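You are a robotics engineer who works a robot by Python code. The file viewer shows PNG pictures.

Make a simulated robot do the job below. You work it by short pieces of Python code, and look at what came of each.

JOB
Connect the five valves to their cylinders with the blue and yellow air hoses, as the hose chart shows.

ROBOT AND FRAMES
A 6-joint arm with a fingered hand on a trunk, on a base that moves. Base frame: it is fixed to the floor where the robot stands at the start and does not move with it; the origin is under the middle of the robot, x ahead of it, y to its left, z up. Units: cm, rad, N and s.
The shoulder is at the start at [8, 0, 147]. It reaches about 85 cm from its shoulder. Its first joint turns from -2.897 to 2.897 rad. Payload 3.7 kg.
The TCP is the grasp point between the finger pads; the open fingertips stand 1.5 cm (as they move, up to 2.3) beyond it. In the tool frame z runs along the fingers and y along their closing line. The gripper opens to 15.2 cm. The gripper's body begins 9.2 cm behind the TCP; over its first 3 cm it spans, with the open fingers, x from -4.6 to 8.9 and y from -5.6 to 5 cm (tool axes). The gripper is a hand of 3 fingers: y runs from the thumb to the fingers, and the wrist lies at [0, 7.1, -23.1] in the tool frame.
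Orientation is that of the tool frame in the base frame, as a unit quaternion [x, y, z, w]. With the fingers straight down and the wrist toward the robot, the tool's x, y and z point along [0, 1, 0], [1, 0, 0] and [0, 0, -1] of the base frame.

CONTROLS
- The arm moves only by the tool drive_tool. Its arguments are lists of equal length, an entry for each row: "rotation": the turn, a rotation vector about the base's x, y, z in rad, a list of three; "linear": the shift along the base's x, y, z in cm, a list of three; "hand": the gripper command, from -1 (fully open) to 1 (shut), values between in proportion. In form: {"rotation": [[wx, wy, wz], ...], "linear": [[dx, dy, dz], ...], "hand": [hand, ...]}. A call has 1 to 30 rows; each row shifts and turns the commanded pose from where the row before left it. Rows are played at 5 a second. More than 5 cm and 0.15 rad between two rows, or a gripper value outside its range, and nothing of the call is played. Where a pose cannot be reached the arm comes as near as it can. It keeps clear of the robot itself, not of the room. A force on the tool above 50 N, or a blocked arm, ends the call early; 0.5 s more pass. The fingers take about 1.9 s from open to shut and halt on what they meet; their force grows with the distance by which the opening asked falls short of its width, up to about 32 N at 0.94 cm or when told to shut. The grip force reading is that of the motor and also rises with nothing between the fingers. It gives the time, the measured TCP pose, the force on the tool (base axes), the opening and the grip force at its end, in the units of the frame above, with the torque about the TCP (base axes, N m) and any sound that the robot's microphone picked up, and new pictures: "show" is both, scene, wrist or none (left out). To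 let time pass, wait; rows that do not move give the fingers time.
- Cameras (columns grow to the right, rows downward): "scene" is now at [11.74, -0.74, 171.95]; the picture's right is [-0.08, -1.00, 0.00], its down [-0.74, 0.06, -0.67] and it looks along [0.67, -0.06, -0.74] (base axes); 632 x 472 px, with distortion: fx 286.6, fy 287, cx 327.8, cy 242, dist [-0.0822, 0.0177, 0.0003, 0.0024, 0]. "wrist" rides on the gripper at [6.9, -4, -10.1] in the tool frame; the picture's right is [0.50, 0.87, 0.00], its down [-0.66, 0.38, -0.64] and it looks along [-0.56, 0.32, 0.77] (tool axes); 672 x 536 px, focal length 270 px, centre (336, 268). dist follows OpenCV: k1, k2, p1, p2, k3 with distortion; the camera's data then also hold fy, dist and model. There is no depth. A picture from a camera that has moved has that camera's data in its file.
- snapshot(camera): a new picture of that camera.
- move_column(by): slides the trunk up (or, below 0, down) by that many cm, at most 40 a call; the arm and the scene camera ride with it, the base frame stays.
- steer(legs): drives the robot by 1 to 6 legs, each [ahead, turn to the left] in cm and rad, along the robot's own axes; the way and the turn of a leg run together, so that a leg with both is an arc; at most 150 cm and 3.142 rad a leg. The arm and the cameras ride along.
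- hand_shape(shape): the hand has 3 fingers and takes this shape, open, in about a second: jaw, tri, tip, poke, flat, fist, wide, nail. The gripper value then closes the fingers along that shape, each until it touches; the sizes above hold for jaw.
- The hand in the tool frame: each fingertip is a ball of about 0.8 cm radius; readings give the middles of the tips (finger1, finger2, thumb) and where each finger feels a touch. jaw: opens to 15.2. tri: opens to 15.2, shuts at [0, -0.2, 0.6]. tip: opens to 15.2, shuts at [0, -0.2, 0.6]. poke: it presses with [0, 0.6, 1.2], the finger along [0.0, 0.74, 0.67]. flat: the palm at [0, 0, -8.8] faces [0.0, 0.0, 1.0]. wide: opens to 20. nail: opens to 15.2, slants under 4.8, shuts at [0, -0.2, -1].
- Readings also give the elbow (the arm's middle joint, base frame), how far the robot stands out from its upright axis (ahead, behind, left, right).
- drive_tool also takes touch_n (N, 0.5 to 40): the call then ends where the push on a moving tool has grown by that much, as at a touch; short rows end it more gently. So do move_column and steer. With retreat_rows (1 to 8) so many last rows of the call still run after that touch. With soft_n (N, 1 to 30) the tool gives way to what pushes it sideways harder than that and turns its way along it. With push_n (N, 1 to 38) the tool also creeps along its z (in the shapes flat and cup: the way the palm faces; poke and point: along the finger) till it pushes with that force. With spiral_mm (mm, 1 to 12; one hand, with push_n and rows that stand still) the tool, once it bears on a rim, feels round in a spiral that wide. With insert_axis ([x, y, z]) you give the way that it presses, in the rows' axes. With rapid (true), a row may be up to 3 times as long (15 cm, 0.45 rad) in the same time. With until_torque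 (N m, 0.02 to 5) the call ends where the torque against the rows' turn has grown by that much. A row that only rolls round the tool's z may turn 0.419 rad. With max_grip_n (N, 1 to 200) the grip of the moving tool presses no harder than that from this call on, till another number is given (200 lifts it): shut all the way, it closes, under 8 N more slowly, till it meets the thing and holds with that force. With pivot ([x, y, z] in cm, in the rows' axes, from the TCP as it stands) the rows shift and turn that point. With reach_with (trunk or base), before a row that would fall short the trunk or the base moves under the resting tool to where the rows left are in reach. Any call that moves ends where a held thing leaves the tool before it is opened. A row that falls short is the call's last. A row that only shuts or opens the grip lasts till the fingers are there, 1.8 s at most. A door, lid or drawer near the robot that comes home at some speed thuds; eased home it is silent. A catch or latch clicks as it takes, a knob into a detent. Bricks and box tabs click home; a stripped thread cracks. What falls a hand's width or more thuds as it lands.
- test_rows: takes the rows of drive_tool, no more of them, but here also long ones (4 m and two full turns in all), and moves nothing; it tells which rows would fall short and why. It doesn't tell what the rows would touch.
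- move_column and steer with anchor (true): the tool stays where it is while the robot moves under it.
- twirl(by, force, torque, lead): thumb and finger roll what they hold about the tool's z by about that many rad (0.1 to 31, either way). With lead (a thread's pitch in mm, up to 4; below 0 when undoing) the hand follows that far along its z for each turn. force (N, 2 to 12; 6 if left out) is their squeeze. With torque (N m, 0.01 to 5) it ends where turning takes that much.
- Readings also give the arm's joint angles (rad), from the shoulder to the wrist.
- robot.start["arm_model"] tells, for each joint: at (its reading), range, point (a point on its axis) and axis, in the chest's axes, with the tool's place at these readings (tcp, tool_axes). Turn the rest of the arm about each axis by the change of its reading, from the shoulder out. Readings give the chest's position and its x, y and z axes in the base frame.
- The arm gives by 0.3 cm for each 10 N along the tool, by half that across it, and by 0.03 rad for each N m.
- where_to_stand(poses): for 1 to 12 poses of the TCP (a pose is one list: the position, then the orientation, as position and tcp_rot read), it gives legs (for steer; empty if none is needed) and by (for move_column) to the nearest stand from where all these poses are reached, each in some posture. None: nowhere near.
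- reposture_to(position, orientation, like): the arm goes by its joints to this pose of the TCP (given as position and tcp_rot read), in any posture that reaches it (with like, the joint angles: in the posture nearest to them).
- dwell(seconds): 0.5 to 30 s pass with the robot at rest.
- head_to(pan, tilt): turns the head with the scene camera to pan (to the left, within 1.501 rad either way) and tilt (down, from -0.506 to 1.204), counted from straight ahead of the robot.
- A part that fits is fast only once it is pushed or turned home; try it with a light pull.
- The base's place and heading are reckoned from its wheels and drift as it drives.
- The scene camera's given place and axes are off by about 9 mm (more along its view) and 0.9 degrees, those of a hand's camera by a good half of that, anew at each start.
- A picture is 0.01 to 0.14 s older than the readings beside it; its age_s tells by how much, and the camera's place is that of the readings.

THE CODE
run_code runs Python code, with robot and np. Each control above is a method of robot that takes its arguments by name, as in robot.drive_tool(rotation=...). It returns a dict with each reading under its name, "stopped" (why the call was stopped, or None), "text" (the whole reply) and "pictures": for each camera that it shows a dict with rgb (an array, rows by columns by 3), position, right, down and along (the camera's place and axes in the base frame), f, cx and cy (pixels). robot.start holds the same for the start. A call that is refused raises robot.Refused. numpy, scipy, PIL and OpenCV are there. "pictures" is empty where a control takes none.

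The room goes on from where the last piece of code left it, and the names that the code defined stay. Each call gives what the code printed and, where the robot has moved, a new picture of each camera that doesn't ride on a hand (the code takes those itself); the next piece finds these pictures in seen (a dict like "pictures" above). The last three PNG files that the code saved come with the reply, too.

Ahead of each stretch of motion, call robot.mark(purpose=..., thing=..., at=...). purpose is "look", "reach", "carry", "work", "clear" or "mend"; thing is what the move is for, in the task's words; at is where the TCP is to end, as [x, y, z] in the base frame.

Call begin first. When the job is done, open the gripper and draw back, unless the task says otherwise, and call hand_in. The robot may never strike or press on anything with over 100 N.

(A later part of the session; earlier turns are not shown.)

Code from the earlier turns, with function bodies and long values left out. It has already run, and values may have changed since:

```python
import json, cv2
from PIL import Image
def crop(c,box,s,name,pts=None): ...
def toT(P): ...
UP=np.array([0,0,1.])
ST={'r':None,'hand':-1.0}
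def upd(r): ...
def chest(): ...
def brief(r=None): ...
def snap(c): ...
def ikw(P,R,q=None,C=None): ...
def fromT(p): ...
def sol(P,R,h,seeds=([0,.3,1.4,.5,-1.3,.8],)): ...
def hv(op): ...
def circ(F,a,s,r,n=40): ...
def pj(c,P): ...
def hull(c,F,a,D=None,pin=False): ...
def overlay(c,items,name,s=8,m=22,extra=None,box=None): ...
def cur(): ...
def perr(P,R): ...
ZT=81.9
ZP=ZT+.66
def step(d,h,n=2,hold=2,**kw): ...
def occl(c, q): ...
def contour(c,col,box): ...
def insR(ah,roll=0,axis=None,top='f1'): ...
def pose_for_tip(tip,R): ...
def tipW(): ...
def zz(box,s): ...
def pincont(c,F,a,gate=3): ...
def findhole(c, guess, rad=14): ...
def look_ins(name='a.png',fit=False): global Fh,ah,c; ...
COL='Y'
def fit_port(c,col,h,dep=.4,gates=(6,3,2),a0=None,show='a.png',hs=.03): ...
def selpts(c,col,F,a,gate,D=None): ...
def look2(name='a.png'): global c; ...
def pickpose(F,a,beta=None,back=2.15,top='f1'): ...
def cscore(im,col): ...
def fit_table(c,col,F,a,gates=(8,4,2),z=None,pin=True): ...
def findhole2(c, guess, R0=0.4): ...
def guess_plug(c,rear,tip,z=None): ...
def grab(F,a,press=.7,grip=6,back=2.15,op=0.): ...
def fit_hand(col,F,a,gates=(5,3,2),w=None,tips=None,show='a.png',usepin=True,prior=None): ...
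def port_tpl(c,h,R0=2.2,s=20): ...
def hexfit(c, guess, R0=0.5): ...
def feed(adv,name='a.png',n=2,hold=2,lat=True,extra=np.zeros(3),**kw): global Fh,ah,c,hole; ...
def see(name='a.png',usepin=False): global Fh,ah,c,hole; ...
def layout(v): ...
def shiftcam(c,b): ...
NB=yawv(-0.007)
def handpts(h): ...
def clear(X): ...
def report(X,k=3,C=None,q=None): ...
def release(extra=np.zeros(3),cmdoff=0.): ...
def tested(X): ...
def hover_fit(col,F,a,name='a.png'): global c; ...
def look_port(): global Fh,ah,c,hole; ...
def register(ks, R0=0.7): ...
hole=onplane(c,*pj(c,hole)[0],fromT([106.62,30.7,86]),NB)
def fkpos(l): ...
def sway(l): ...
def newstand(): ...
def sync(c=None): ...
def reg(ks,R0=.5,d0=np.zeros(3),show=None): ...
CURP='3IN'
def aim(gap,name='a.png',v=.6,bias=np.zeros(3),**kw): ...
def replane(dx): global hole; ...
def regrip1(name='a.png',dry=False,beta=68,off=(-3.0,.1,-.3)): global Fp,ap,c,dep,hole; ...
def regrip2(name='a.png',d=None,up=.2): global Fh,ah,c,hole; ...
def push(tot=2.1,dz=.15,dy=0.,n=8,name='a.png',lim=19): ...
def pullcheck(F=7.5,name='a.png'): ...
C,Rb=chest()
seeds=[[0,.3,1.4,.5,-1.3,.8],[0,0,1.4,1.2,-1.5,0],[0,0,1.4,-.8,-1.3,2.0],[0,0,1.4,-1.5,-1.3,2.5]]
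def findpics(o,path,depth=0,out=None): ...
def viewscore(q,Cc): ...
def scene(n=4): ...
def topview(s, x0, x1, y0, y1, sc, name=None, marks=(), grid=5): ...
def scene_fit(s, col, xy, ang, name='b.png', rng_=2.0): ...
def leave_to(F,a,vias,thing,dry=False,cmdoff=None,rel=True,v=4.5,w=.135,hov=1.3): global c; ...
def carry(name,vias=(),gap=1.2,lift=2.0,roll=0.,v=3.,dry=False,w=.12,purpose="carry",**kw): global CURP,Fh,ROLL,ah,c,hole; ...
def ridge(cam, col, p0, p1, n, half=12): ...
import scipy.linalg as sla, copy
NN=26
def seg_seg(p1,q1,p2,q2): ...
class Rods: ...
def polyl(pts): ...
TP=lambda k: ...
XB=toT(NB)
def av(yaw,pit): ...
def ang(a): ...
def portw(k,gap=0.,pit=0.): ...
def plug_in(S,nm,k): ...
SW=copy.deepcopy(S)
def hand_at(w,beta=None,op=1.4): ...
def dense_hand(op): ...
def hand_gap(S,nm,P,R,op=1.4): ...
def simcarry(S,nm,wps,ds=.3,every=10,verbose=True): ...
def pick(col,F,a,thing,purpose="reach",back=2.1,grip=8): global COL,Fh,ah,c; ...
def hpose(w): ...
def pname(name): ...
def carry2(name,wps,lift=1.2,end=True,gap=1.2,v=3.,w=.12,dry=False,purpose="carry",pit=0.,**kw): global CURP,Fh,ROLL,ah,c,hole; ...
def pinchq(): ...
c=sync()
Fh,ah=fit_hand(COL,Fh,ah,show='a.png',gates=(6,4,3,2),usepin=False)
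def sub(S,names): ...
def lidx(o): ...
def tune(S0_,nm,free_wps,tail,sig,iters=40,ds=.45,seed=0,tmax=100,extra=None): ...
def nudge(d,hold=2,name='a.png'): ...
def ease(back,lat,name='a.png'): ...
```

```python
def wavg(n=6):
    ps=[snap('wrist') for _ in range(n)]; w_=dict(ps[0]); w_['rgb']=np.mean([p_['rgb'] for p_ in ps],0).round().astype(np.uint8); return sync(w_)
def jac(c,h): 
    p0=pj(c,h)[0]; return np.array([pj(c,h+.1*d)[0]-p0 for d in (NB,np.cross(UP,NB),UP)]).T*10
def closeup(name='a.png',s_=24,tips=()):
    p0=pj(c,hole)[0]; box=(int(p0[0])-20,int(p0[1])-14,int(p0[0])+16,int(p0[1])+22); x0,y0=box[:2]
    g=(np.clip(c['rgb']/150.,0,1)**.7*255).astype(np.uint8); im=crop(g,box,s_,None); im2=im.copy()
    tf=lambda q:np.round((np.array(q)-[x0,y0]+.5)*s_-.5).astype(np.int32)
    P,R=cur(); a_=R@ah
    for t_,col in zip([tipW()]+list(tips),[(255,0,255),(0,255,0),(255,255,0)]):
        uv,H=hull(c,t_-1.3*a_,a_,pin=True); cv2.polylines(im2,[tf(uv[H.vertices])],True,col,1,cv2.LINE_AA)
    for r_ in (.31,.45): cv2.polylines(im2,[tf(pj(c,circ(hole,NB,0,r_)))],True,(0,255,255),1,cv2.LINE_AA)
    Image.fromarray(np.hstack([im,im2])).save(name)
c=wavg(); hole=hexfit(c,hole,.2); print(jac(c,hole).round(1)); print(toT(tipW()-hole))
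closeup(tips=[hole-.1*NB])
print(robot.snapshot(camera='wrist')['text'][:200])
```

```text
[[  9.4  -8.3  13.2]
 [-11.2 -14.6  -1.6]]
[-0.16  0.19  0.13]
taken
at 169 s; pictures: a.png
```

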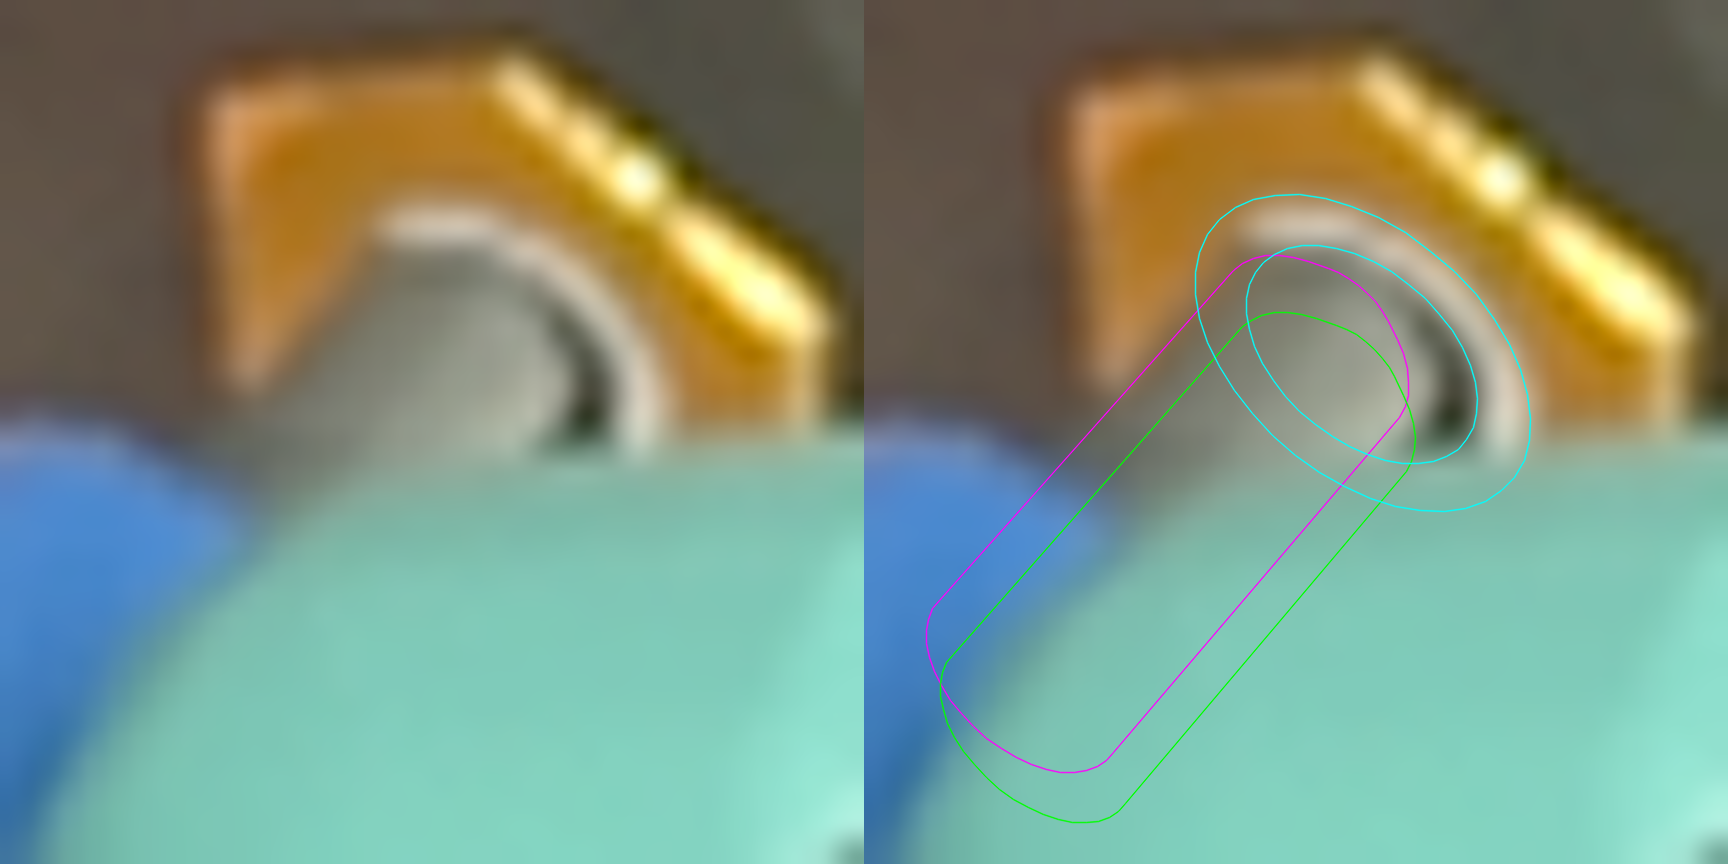

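```python
def see(name='a.png',usepin=False,n=5):
    global hole,c,Fh,ah
    r=ST['r']; c=wavg(n)
    Fh,ah=fit_hand(COL,Fh,ah,show=None,prior=.15,usepin=usepin)
    hole=hexfit(c,hole,.4); P,R=cur(); d=tipW()-hole; print('t',r['time'],'hole',toT(hole),'px',pj(c,hole)[0].round(2),'tip-hole',toT(d),'px',(pj(c,tipW())-pj(c,hole))[0].round(2),'axis',toT(R@ah),'F',toT(np.array(r.get('mean force',r['force']))))
    closeup(name,tips=[hole])
nudge([0,-.15,-.05],hold=0)
```

```text
t 169.6 stop None P [101.06, -19.27, 90.75] F [-0.2, 0.0, 0.0] w 1.33 ff 3.9 q [0.635, 0.288, 0.0, 1.374, 0.806, -1.681, 0.176] chest z 139.97
   fingertips [[0.82, 0.37, 0.46], [-1.32, 0.6, 0.62], [-0.03, -1.39, 0.55]]
   touch [None, [-1.15, 0.19, 0.61], [-0.39, -1.02, 0.72]]
   joints allow a turn about the tool's z of [2.618, -3.316]
inhand F [0.15 0.24 2.46] a [0.47 0.35 0.81] beta 54.4 lat -4.1 d [1.7  1.21 1.21] back [1.26 2.05 2.2 ] n 53 0 rms 0.15
t 169.6 hole [106.3    4.25  89.27] px [357.87 214.95] tip-hole [-0.12  0.1   0.08] px [-0.84 -0.29] axis [ 1.   -0.02 -0.03] F [-0.19 -0.05  0.  ]
d23 2.37 offset(touch) -0.12 offset(fit) -0.25 top 0.9 False
at 170 s; pictures: scene, a.png
```

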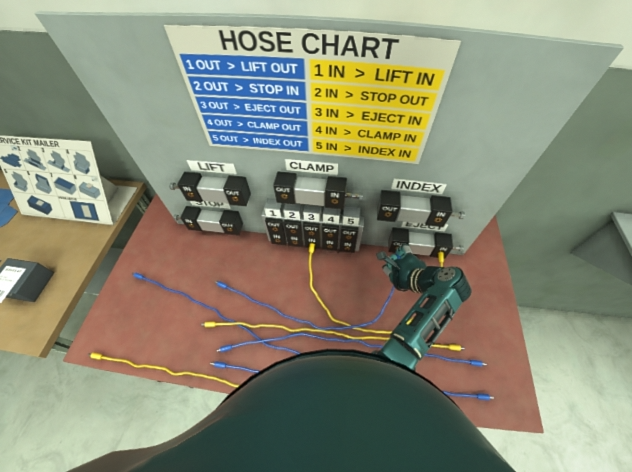

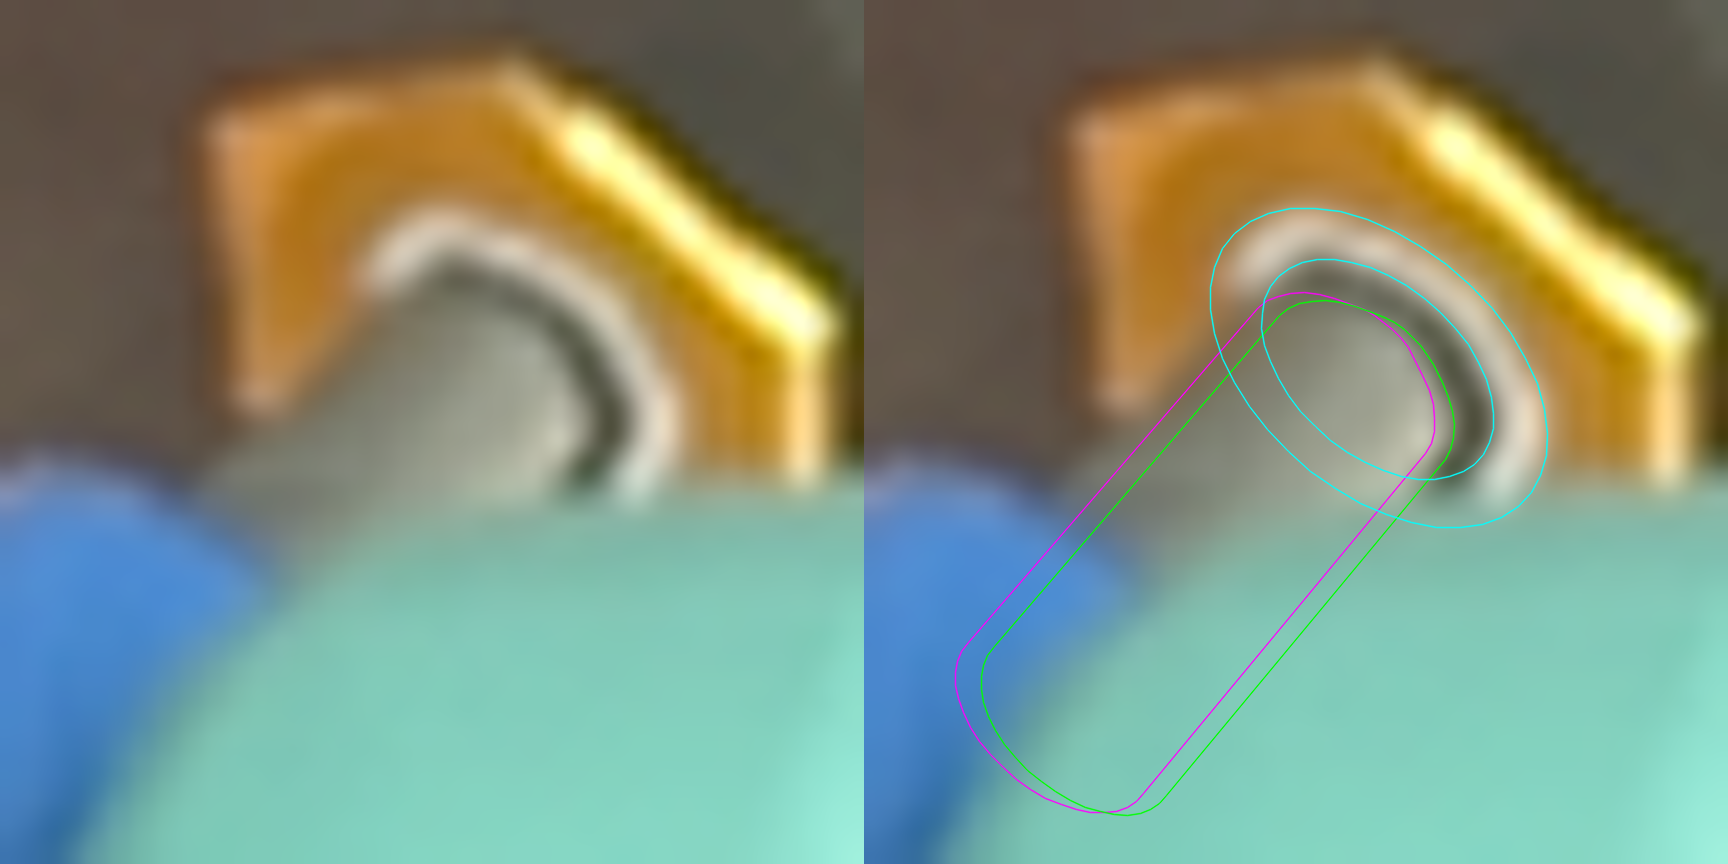

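```python
def feed(adv,lat=(0,0),n=2,hold=0,name='a.png',**kw):
    e=fromT([0,lat[0],lat[1]]); lin=[(adv/n*NB+e*(i==0)).tolist() for i in range(n)]+[[0,0,0]]*hold
    r=upd(robot.drive_tool(rotation=[[0,0,0]]*len(lin),linear=lin,hand=[ST['hand']]*len(lin),**kw)); brief(); see(name); pinchq()
feed(.38,(-.05,-.03))
```

```text
t 170.6 stop None P [101.41, -19.46, 90.64] F [-1.5, 0.3, -1.2] w 1.38 ff 3.2 q [0.632, 0.298, 0.0, 1.358, 0.805, -1.676, 0.175] chest z 139.97
   fingertips [[0.82, 0.37, 0.46], [-1.32, 0.6, 0.62], [-0.03, -1.39, 0.55]]
   touch [None, [-1.07, 0.18, 0.72], [-0.34, -1.0, 0.7]]
   joints allow a turn about the tool's z of [2.618, -3.316]
inhand F [0.14 0.24 2.43] a [0.47 0.36 0.81] beta 53.9 lat -4.3 d [1.69 1.21 1.21] back [1.22 2.02 2.18] n 51 0 rms 0.21
t 170.6 hole [106.3    4.25  89.35] px [355.48 217.15] tip-hole [0.17 0.01 0.03] px [ 1.86 -2.04] axis [ 1.   -0.03 -0.02] F [-1.53 -0.05 -1.2 ]
d23 2.37 offset(touch) -0.1 offset(fit) -0.25 top 0.9 False
at 171 s; pictures: scene, a.png
```

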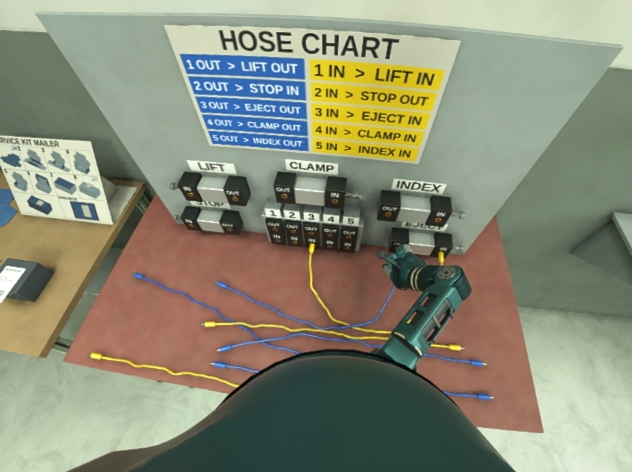

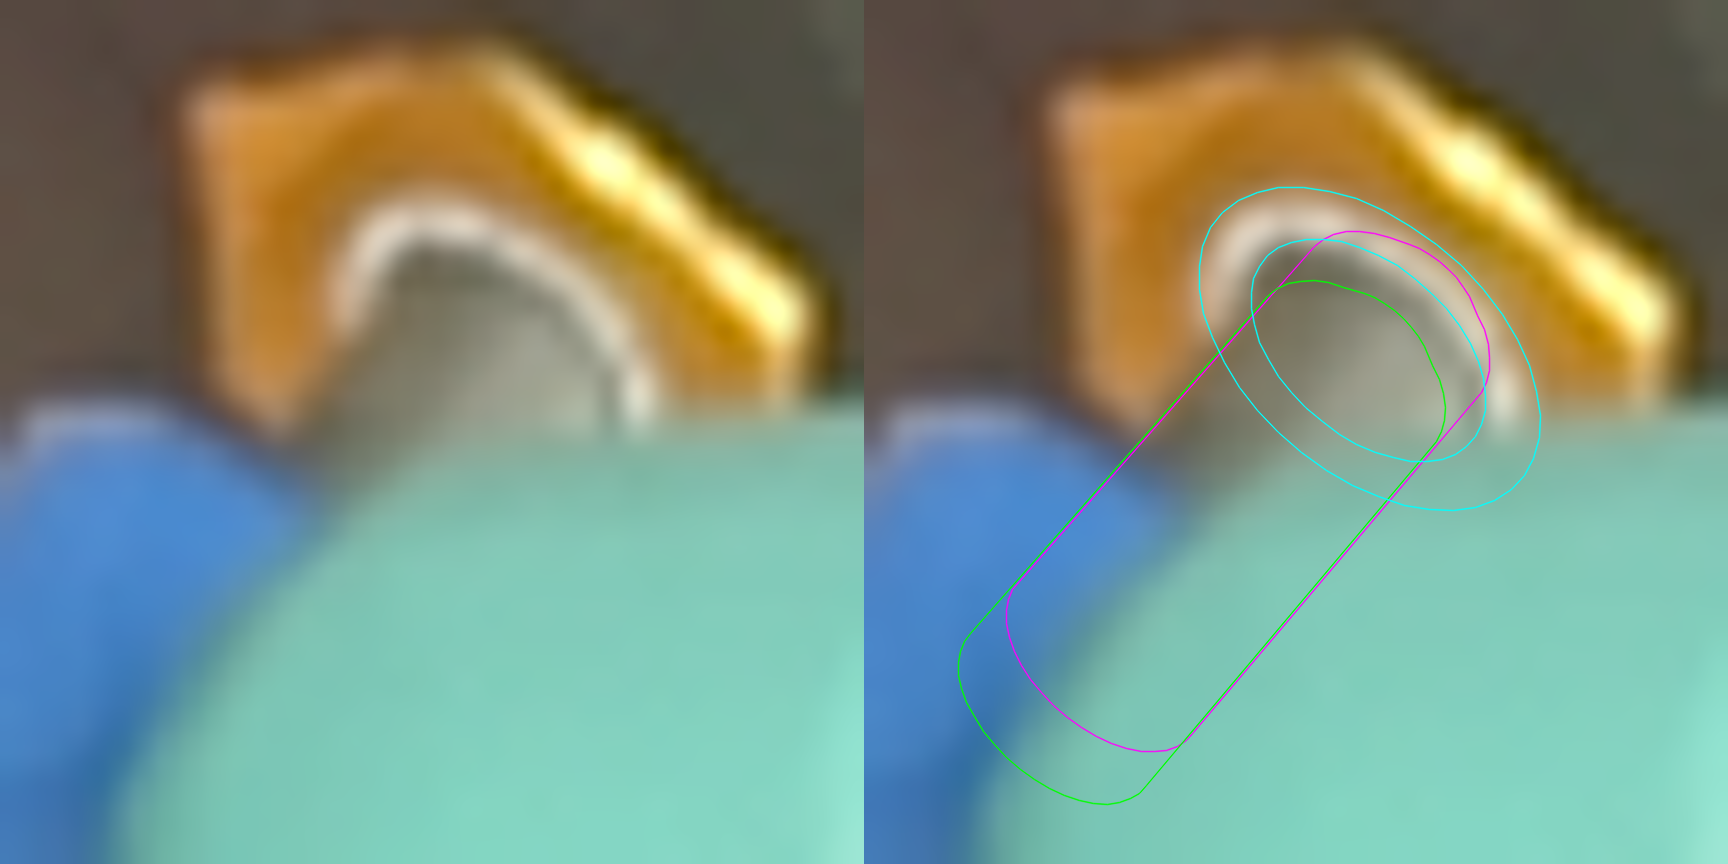

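```python
FR=[]
def keep(lbl): FR.append(dict(lbl=lbl,c=c,r={k:v for k,v in ST['r'].items() if k!='pictures'},Fh=Fh.copy(),ah=ah.copy(),hole=hole.copy(),pose=cur(),col=COL))
keep('in .2')
feed(.25); keep('in .3')
```

```text
t 171.5 stop None P [101.67, -19.44, 90.76] F [-2.6, 0.1, 0.0] w 1.37 ff 7.1 q [0.63, 0.305, 0.0, 1.349, 0.805, -1.672, 0.175] chest z 140.06
   fingertips [[0.62, 0.4, 0.32], [-1.17, 0.72, 0.64], [-0.03, -1.39, 0.55]]
   touch [None, [-1.05, 0.08, 0.72], [-0.33, -1.0, 0.64]]
   joints allow a turn about the tool's z of [2.618, -3.316]
inhand F [0.12 0.21 2.43] a [0.48 0.34 0.81] beta 53.8 lat -3.2 d [1.68 1.25 1.25] back [1.39 1.89 2.14] n 45 0 rms 0.13
t 171.5 hole [106.3    4.27  89.47] px [353.44 218.13] tip-hole [ 0.37 -0.05 -0.08] px [ 2.95 -3.37] axis [ 1.   -0.01 -0.02] F [-2.55 -0.5   0.  ]
d23 2.4 offset(touch) -0.16 offset(fit) -0.37 top 0.74 False
at 172 s; pictures: scene, a.png
```

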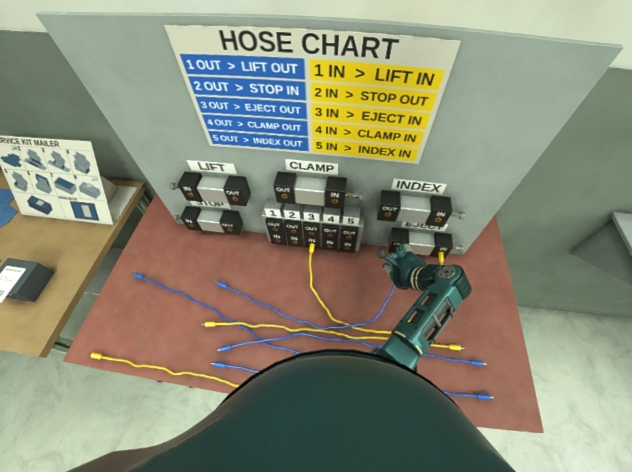

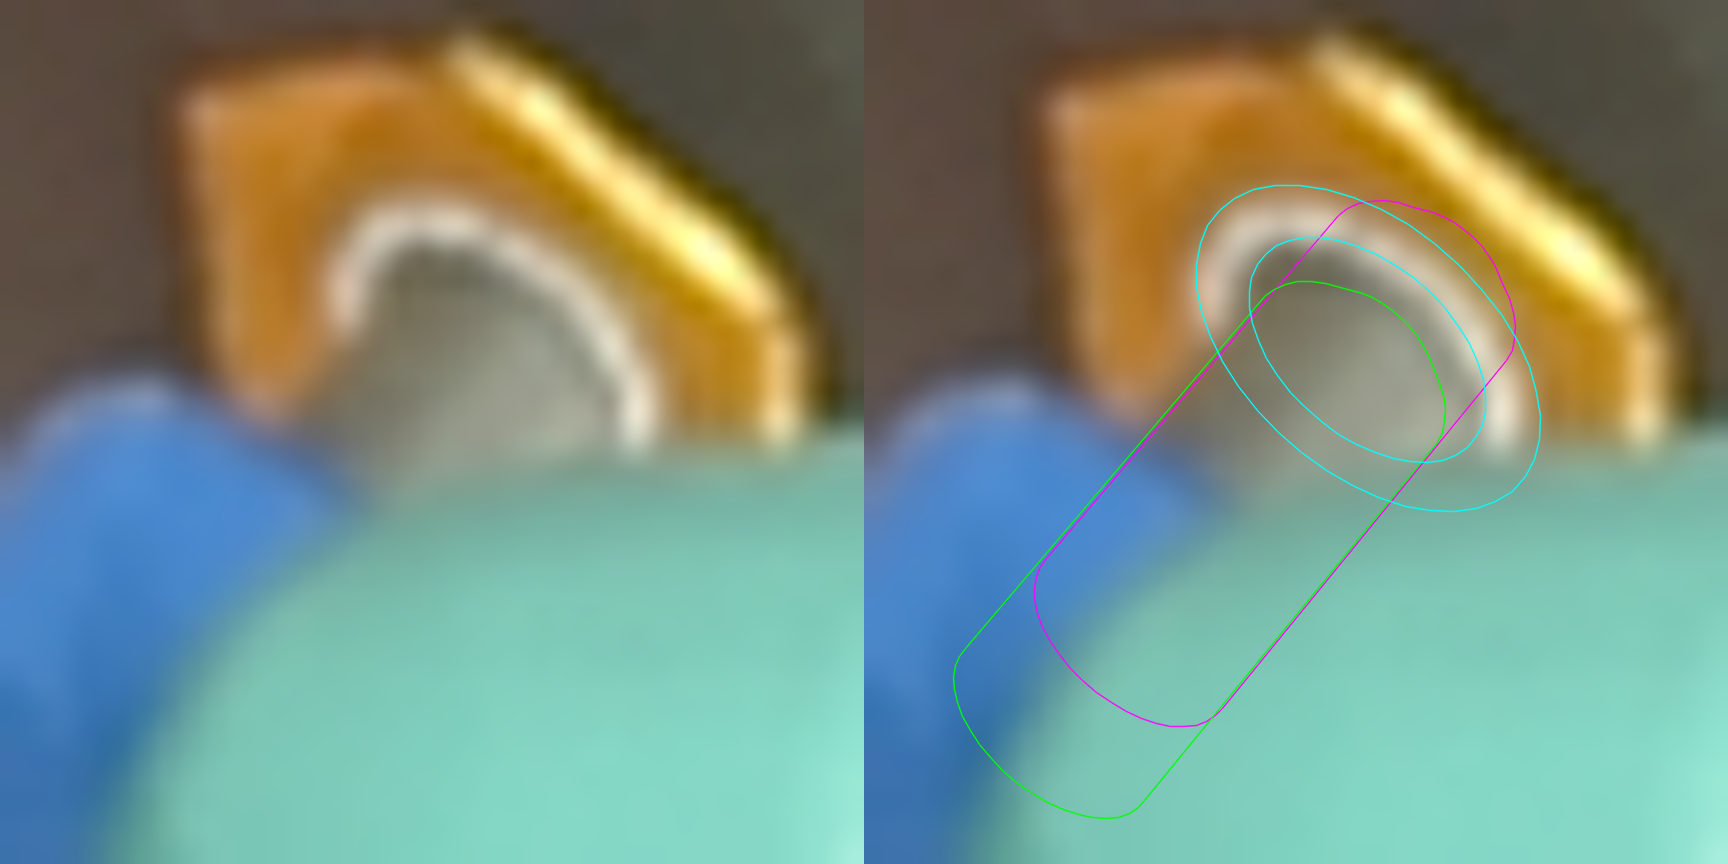

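```python
regrip1(off=(-3.1,.12,-.1)); keep('free in port')
```

```text
t 173.8 stop None P [101.02, -19.1, 89.43] F [-0.3, -0.4, 0.0] w 3.62 ff 0.1 q [0.67, 0.169, 0.0, 1.323, 0.949, -1.4, -0.12] chest z 140.06
   fingertips [[2.28, 1.31, 0.64], [-2.24, 1.22, 0.58], [-0.11, -2.61, 0.61]]
   joints allow a turn about the tool's z of [2.443, -2.793]
hole [106.3    4.21  89.31]
depth 0.26 yaw,pitch [-1.2  3.6] off [0. 0.] n 154
sleeve pt - tips centre [ 0.14 -0.1  -0.09]
at 174 s; pictures: scene, a.png
```

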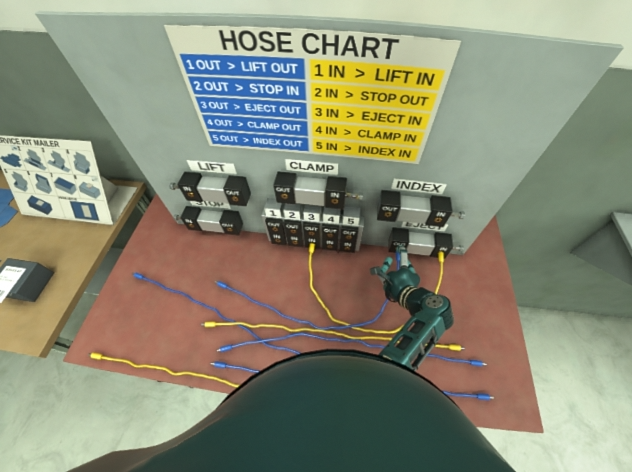

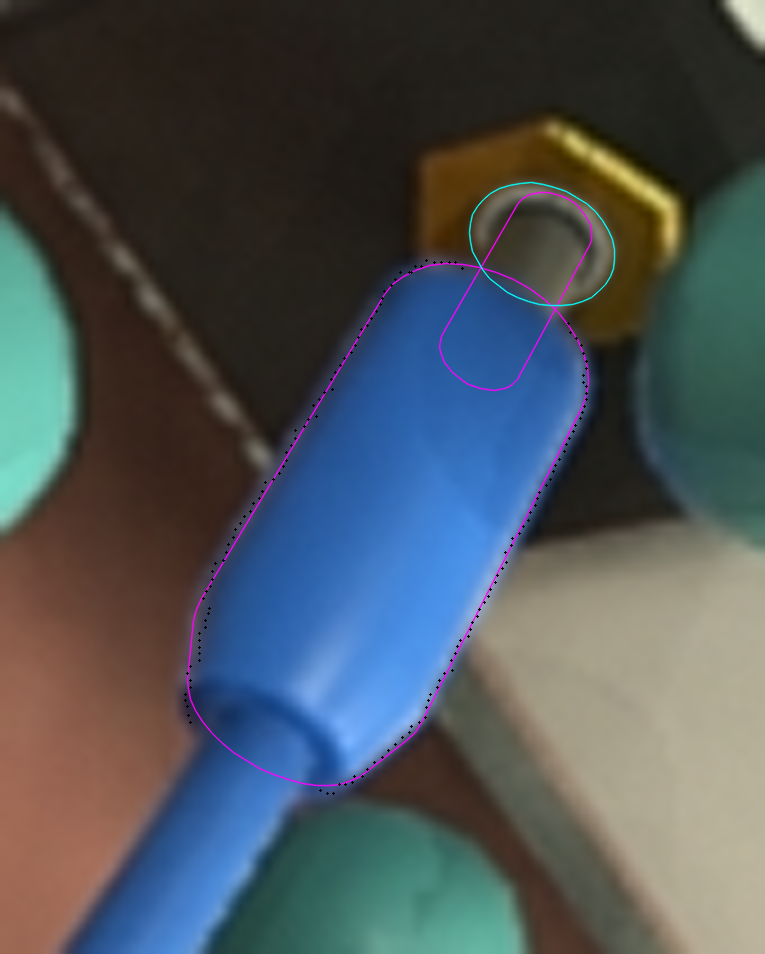

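```python
def close_push(d=None,tot=2.25,dz=.38,dy=.08,n=8,grip=25,name='a.png'):
    global Fh,ah,c,hole
    d=np.zeros(3) if d is None else d; dd=tot*NB+dz*UP+dy*np.cross(UP,NB)
    robot.mark(purpose="work",thing="press home: "+pname(CURP),at=(cur()[0]+d+1.05*NB).tolist())
    lin=[(d/3).tolist()]*3+[[0,0,0]]*2+[(dd/n).tolist()]*n+[[0,0,0]]*2
    r=upd(robot.drive_tool(rotation=[[0,0,0]]*len(lin),linear=lin,hand=[1.]*len(lin),max_grip_n=grip)); ST['hand']=1.; brief()
    c=wavg(4); P,R=cur(); Fh,ah=fit_hand(COL,R.T@(hole-.1*NB-P),R.T@NB,usepin=False,show=None)
    print('tip-hole',toT(tipW()-hole),'axis',toT(R@ah),'F',toT(np.array(r.get('mean force',r['force']))),'HEARD',r.get('heard'))
    overlay(c,[(P+R@Fh,R@ah)],name,9,box=(290,180,400,295),extra=[circ(hole,NB,0,.31)]); return r
r=close_push(fromT([0.05,-.05,.15]))
```

```text
t 177.8 stop None P [102.18, -19.15, 90.05] F [-20.8, 4.5, 4.2] w 1.02 ff 24.8 q [0.642, 0.202, 0.0, 1.29, 0.949, -1.381, -0.098] chest z 140.11
   mean force [-20.18, 4.29, 4.04]
   fingertips [[0.58, 0.39, 0.39], [-1.35, 0.8, 0.53], [-0.04, -1.1, 0.47]]
   touch [[0.31, 0.38, 1.0], [-1.02, 0.4, 0.53], [-0.15, -0.69, 0.47]]
   joints allow a turn about the tool's z of [2.443, -2.793]
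   heard snap
inhand F [0.07 0.36 2.57] a [0.3  0.2  0.93] beta 69.1 lat -1.3 d [1.22 1.16 1.16] back [1.88 2.24 2.28] n 30 0 rms 0.19
tip-hole [ 1.3   0.05 -0.02] axis [ 1.   -0.03 -0.02] F [-20.63  -0.42   4.04] HEARD snap
at 178 s; pictures: scene, a.png
```

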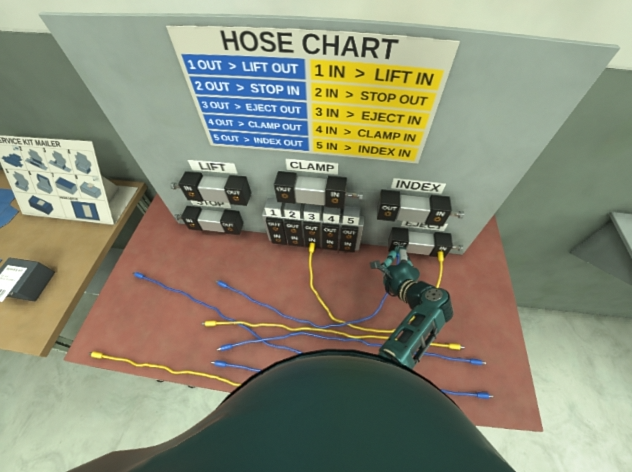

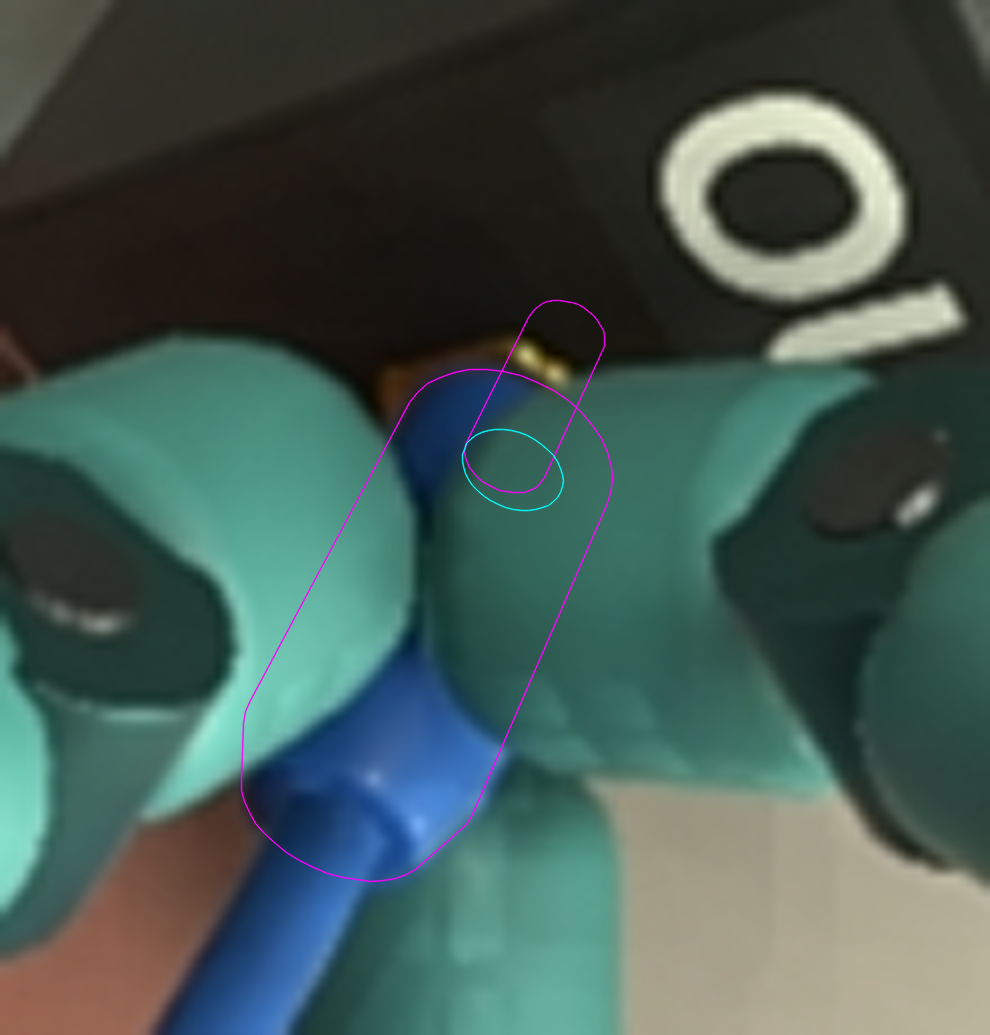

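```python
def pullcheck(F=6.5):
    global c
    robot.mark(purpose="work",thing="light pull to check: "+pname(CURP),at=cur()[0].tolist())
    f=np.array(ST['r'].get('mean force',ST['r']['force'])); fa=-(f@NB); P0=cur()[0]
    d=-(fa+F)/15.5*NB-.08*UP
    r=upd(robot.drive_tool(rotation=[[0,0,0]]*6,linear=[(d/4).tolist()]*4+[[0,0,0]]*2,hand=[1.]*6)); brief(); c=sync()
    print('pull',toT(np.array(r['mean force'])),'moved',toT(cur()[0]-P0)); return r
r=pullcheck()
s=scene(); topview(s,58,112,-36,98,11,'a.png')
```

```text
t 179.1 stop None P [102.06, -19.15, 90.17] F [7.3, -0.7, 1.0] w 0.9 ff 24.9 q [0.654, 0.182, 0.0, 1.323, 0.955, -1.391, -0.106] chest z 140.04
   mean force [6.69, -0.87, 1.36]
   fingertips [[0.58, 0.39, 0.39], [-1.35, 0.8, 0.53], [-0.01, -1.13, 0.53]]
   touch [[0.32, 0.35, 0.93], [-1.02, 0.4, 0.66], [-0.24, -0.71, 0.65]]
   joints allow a turn about the tool's z of [2.443, -2.793]
pull [6.71 0.68 1.36] moved [-0.22  0.02  0.09]
at 179 s; pictures: scene, a.png
```

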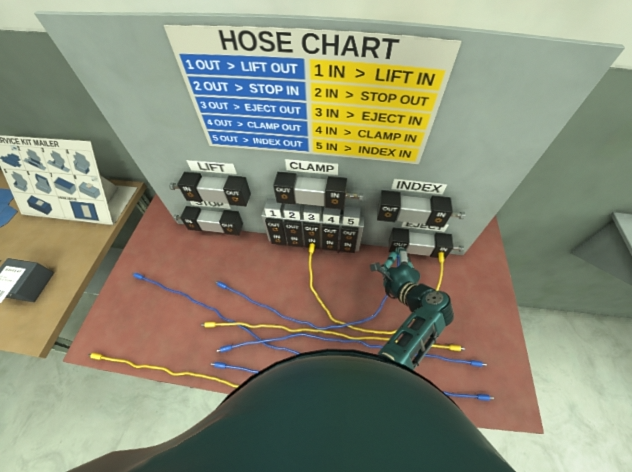

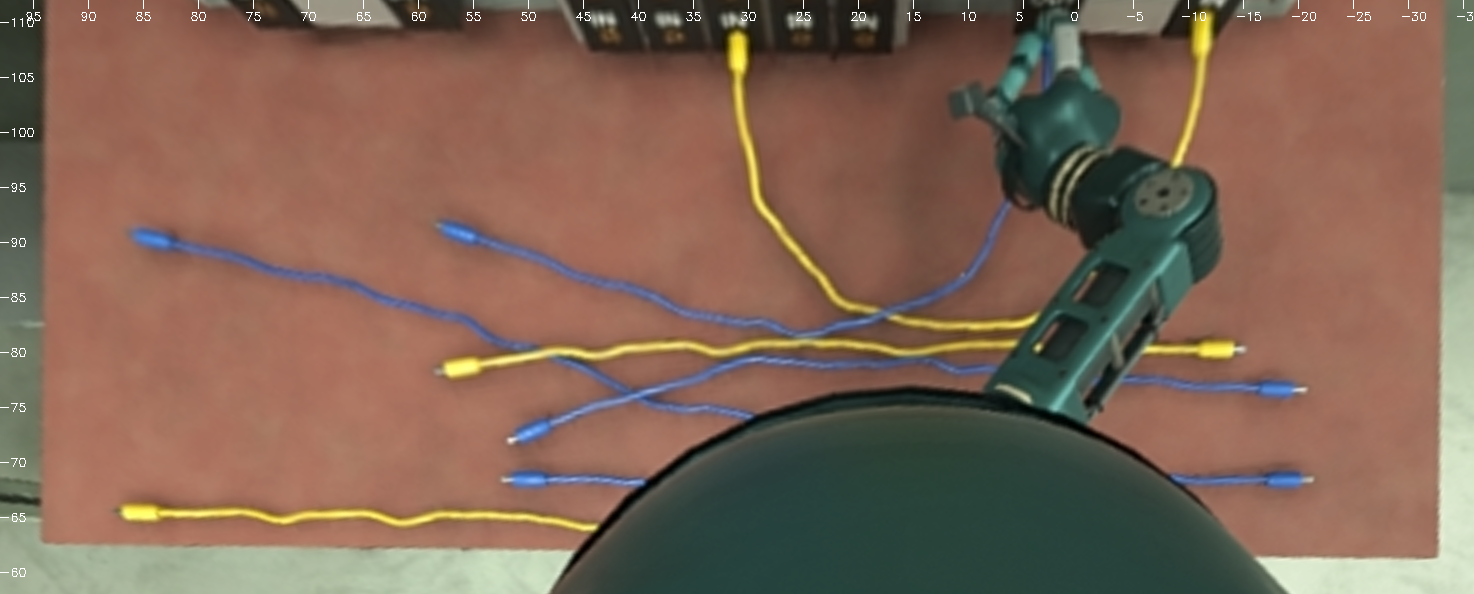

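```python
MU=.7
W1_=dict(Y1=SW.x[:NN].copy(),B1=polyl([(91.4,57.3),(86,43),(81.8,26),(83.6,17,83.1),(87.5,10,84),(94,6,86.7),(101,4.4,88.9),(106.3,4.25,89.3)]),
 Y2=SW.x[2*NN:3*NN].copy(),B2=polyl([(72.3,50.6),(76,41,83.1),(79,25),(76.7,-19.6)]),B3=SW.x[4*NN:5*NN].copy(),B4=SW.x[5*NN:6*NN].copy(),Y3=SW.x[6*NN:].copy())
S=Rods(W1_); S.clamp('Y1L',TP('3IN'),XB); S.clamp('Y1R',TP('EJECT_IN'),XB); S.clamp('B1R',TP('EJECT_OUT'),XB)
for i in range(12): S.step()
SW=copy.deepcopy(S); S.draw('a.png')
def static2(k1,k2,pit=0):
    A,B=TP(k1),TP(k2); m=(A+B)/2; sg=np.sign(A[1]-B[1]); wd=max(abs(A[1]-B[1])/2,9)
    S_=Rods(dict(B1=polyl([A,A-[6,0,.3],(88,m[1]+sg*wd,max(A[2]-8,83)),(79,m[1],83),(88,m[1]-sg*wd,max(B[2]-10,83)),B-[6,0,.5],B])))
    S_.clamp('B1L',A,XB); S_.clamp('B1R',B-[1.3,0,0],av(0,pit))
    for i in range(60): S_.step()
    print(k1,k2,'pit',pit,S_.load('B1L').round(0),S_.load('B1R').round(0),'min x',S_.x[:,0].min().round(1),'min z',S_.x[:,2].min().round(1))
for p_ in (('5IN','INDEX_IN'),('5OUT','INDEX_OUT'),('4OUT','CLAMP_OUT'),('1OUT','LIFT_OUT'),('1IN','LIFT_IN'),('4IN','CLAMP_IN'),('EJECT_OUT','3OUT'),('2IN','STOP_OUT'),('2OUT','STOP_IN')): static2(*p_)
static2('5IN','INDEX_IN',10)
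S=sub(SW,['Y1','B1','Y2']); o=simcarry(S,'Y2R',[(80.3,-12,84,-90,3),(84,-11,92,-75,35),(94,-6,101,-35,40),portw('INDEX_IN',3,10),portw('INDEX_IN',0)]); S.draw('b.png',o[:,:3])
```

```text
5IN INDEX_IN pit 0 [  5.  12. -33. 217.   2.] [ -6. -10. -36. 327.  68.] min x 80.3 min z 82.2
5OUT INDEX_OUT pit 0 [  11.   18.  -45.  411. -118.] [-11. -17. -32. 268. 179.] min x 79.7 min z 82.2
4OUT CLAMP_OUT pit 0 [ 11. -15. -47. 423.  61.] [ -11.   16.  -37.  323. -168.] min x 81.3 min z 82.4
1OUT LIFT_OUT pit 0 [ 12. -18. -45. 413. 123.] [ -12.   17.  -32.  263. -184.] min x 79.9 min z 82.2
1IN LIFT_IN pit 0 [  6. -13. -33. 218.   8.] [ -6.  10. -35. 321. -78.] min x 80.5 min z 82.2
4IN CLAMP_IN pit 0 [ 16.   7. -43. 295. -86.] [-15.  -1. -25. 170.  -1.] min x 76.8 min z 82.2
EJECT_OUT 3OUT pit 0 [  1. -13. -31. 229.  44.] [  0.  14. -31. 245. -56.] min x 78.8 min z 82.2
2IN STOP_OUT pit 0 [  1. -17. -28. 163. 121.] [  -0.   18.  -29.  201. -121.] min x 76.9 min z 82.2
2OUT STOP_IN pit 0 [ -0.  -8. -33. 264. -27.] [  1.   8. -31. 234.  52.] min x 80.9 min z 82.2
5IN INDEX_IN pit 10 [  5.  14. -32. 209. -19.] [-12. -11. -32. 260.  79.] min x 80.2 min z 82.2
   x    y    z  yaw pit | axial left up  Mnose Myaw gap_mm
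[[  80  -12   83  -91    2   -8    5  -21   47  -12   30]
 [  81  -12   86  -87    9  -12    1  -24   71  -22   35]
 [  82  -11   88  -82   20  -37    4  -19   18  -45   35]
 [  84  -11   91  -77   31  -47    7  -12  -41  -71   28]
 [  85  -10   93  -70   36  -33    5  -16   -6  -79   31]
 [  87   -9   95  -62   37  -32    6  -19   28  -97   36]
 [  89   -8   97  -53   38  -37    9  -20   44 -129   40]
 [  92   -7   99  -45   39  -43   14  -20   58 -166   43]
 [  94   -6  101  -37   40  -47   18  -21   71 -199   46]
 [  96   -5  102  -26   32  -39   19  -31  172 -225   59]
 [  98   -4  102  -15   22  -30   23  -41  279 -271   68]
 [ 100   -3  103   -3   13  -19   25  -49  376 -314   72]
 [ 102   -3  104    0    3  -10   25  -55  447 -323   75]
 [ 103   -3  105    0    0   -9   25  -56  462 -322   76]]
at 179 s; pictures: a.png, b.png
```

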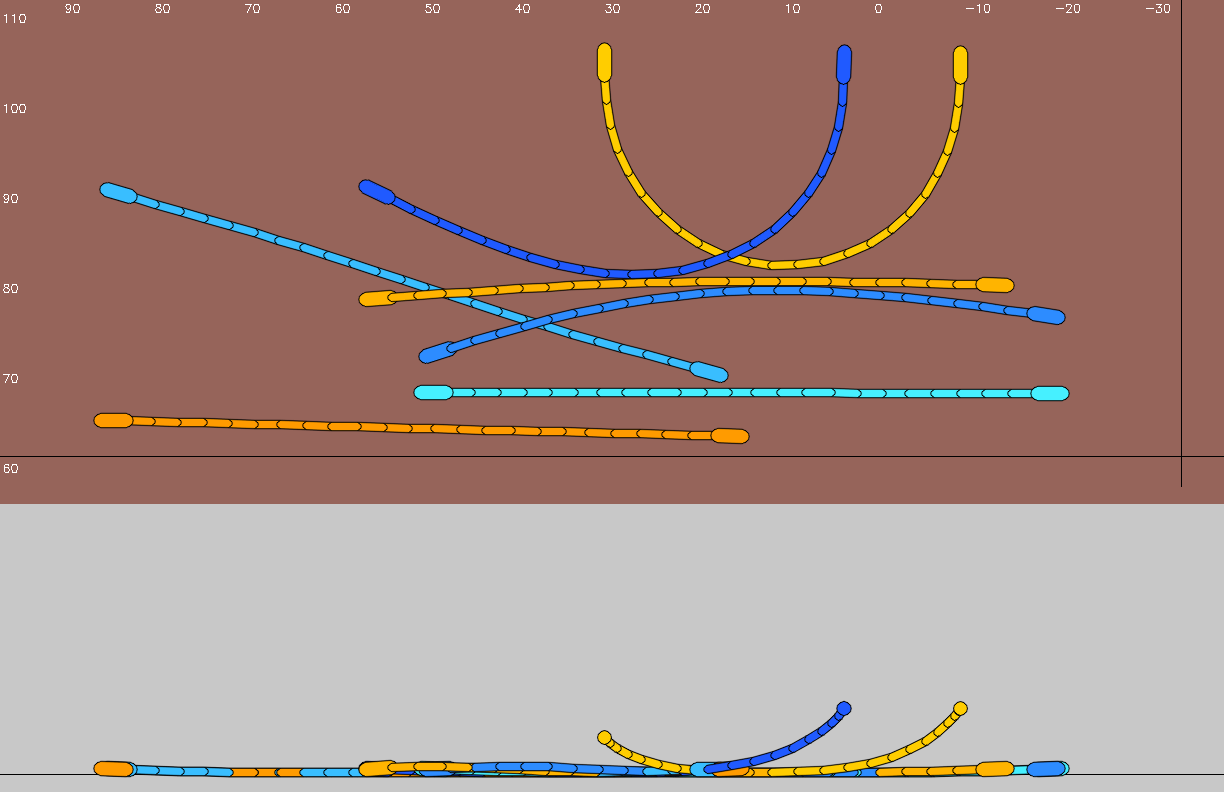

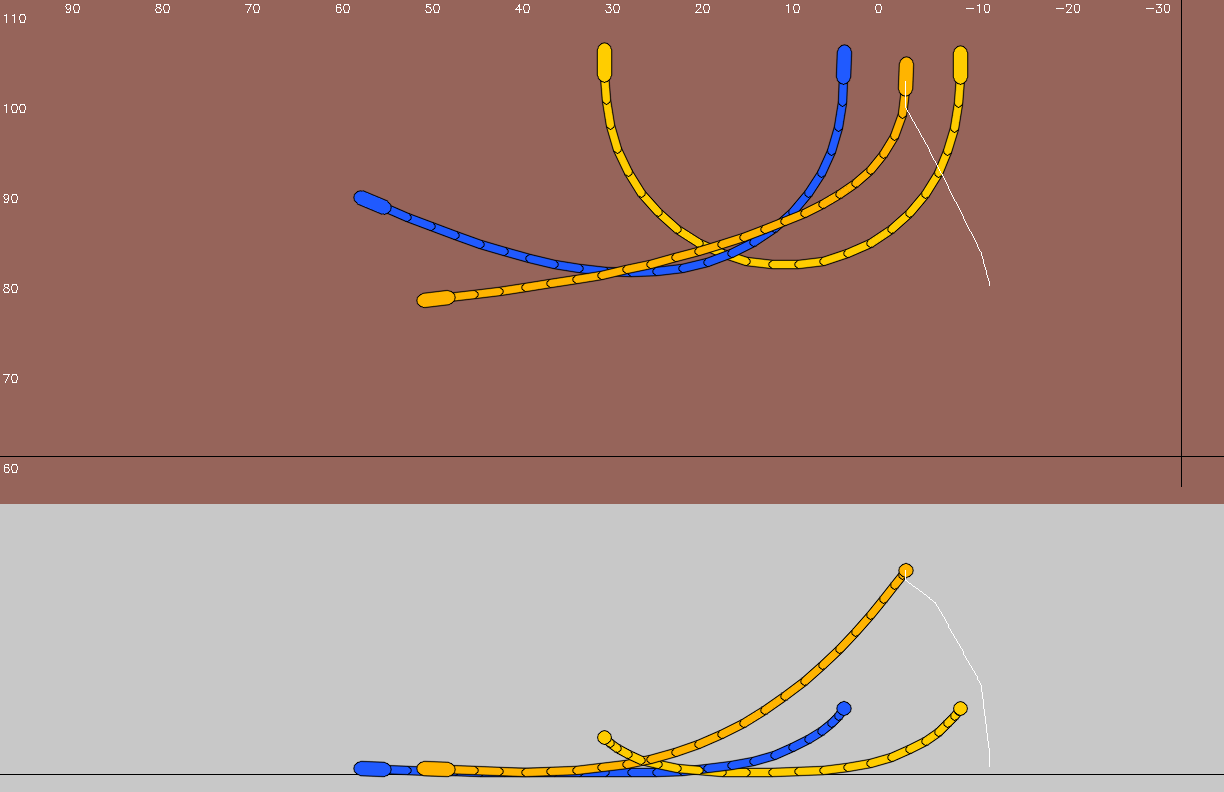

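```python
def reachpen(W,tail,w0,h=None,beta=None):
    Wa=np.array([w0]+[list(w)[:5] for w in W]+[list(w)[:5] for w in tail],float); Cc=np.array([C[0],C[1],chest()[0][2] if h is None else h]); pen=0; q=None
    for i in range(len(Wa)-1):
        for t in (0,.5):
            P,R=hand_at(Wa[i]+(Wa[i+1]-Wa[i])*t,beta)
            if q is None:
                q=sol(P,R,Cc[2],seeds)
                if q is None: return 5.
            q,e=ikw(P,R,q,Cc); pen=max(pen,min(e,3)+3*max(-1.93-q[4],0)+2*max(q[4]+.4,0)+2*max(.35-q[2],0))
            hp=handpts(hv(1.4)); Wd=toT(P+hp[:,:3]@R.T); pen=max(pen,.5*max((Wd[:,0]+hp[:,3]).max()-105.3,0),.5*max(ZT+.5-(Wd[:,2]-hp[:,3]).min(),0)*(i>0))
    return pen
def plan(Sx,nm,port,init,names=None,tmax=100,sig=(2,2,1,8,6),pit=0.,h=None,seed=0,extra=None,show='a.png'):
    F_,a_=Sx.pose(nm); w0=np.r_[F_-2*a_,ang(a_)]; w0[2]=ZP; w0[4]=0
    head=[tuple(w0+[0,0,1.3,0,2])]; tail=[portw(port,3,pit+3),portw(port,0,pit)]
    S_=sub(Sx,names) if names else copy.deepcopy(Sx); simcarry(S_,nm,head,verbose=False)
    ex=lambda W,S3:reachpen(W,tail,head[0],h)+(extra(S3) if extra else 0)
    W=tune(S_,nm,init,tail,np.array(sig),iters=400,tmax=tmax,seed=seed,extra=ex) if tmax else init
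    W=[tuple(float(v) for v in w) for w in W]; print(W,'reach',round(reachpen(W,tail,head[0],h),2))
    S_=copy.deepcopy(Sx); o=simcarry(S_,nm,head+W+tail,every=12); print('max idx',lidx(o).max().round(2)); plug_in(S_,nm,port); S_.draw(show,o[:,:3])
    print({k+e:np.r_[S_.pose(k+e)[0],ang(S_.pose(k+e)[1])[0]].round(0).tolist() for k in S_.names for e in 'LR' if S_.end(k+e)[0] not in S_.fix})
    return W,S_
W5,S5=plan(SW,'Y2L','5IN',[(86,52,87,70,15),(96,40,89,40,15),(98,26,88,15,8)],names=['Y1','B1','Y2','B2'],tmax=150,extra=lambda S3:.1*max(-27-S3.pose('Y2R')[0][1],0))
```

```text
cost 2.262 -> 1.717 its 29
[(86.0, 50.6, 88.2, 84.9, 21.6), (83.9, 41.4, 89.8, 31.9, 25.8), (102.6, 28.9, 88.0, -0.2, 33.7)] reach 0.0
   x    y    z  yaw pit | axial left up  Mnose Myaw gap_mm
[[  79   55   83   94   -1   -2    0  -19   70    0   -1]
 [  81   54   85   92    7   44    0  -24   94  -18   18]
 [  84   52   87   88   15   43    0  -27   95  -47   32]
 [  86   50   88   84   22   51    2  -30  109  -95   46]
 [  85   47   89   66   23   52   14  -31  116  -44   48]
 [  85   44   89   48   25   59   33  -28  125  -63   49]
 [  84   41   90   31   26   65   52  -22  139  -90   52]
 [  87   39   89   26   27   50   46  -23   80 -119   45]
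 [  90   37   89   21   28   32   35  -23   41  -97   42]
 [  93   35   89   16   30   15   25  -21    4  -52   36]
 [  96   33   89   11   31   -4   17  -12  -79  -14   19]
 [  99   31   88    6   32  -14   11   -6 -135   26   16]
 [ 102   29   88    1   34  -24    6   10 -234   58    9]
 [ 102   26   87    0   24   32   28  -16  -72 -152    3]
 [ 101   23   86    0   13   39   31  -20   33 -265   18]
 [ 101   20   86    0    2   33   32  -20  101 -311   42]
 [ 103   20   86    0    0   16   25  -23  124 -209   50]]
max idx 1.51
{'B1L': [89.0, 58.0, 83.0, 70.0], 'Y2R': [82.0, -25.0, 83.0, -79.0], 'B2L': [74.0, 51.0, 83.0, 95.0], 'B2R': [78.0, -21.0, 83.0, -84.0], 'B3L': [91.0, 86.0, 83.0, 72.0], 'B3R': [70.0, 18.0, 83.0, -106.0], 'B4L': [68.0, 51.0, 83.0, 90.0], 'B4R': [68.0, -20.0, 83.0, -90.0], 'Y3L': [65.0, 87.0, 83.0, 89.0], 'Y3R': [63.0, 15.0, 83.0, -91.0]}
at 179 s; pictures: a.png
```

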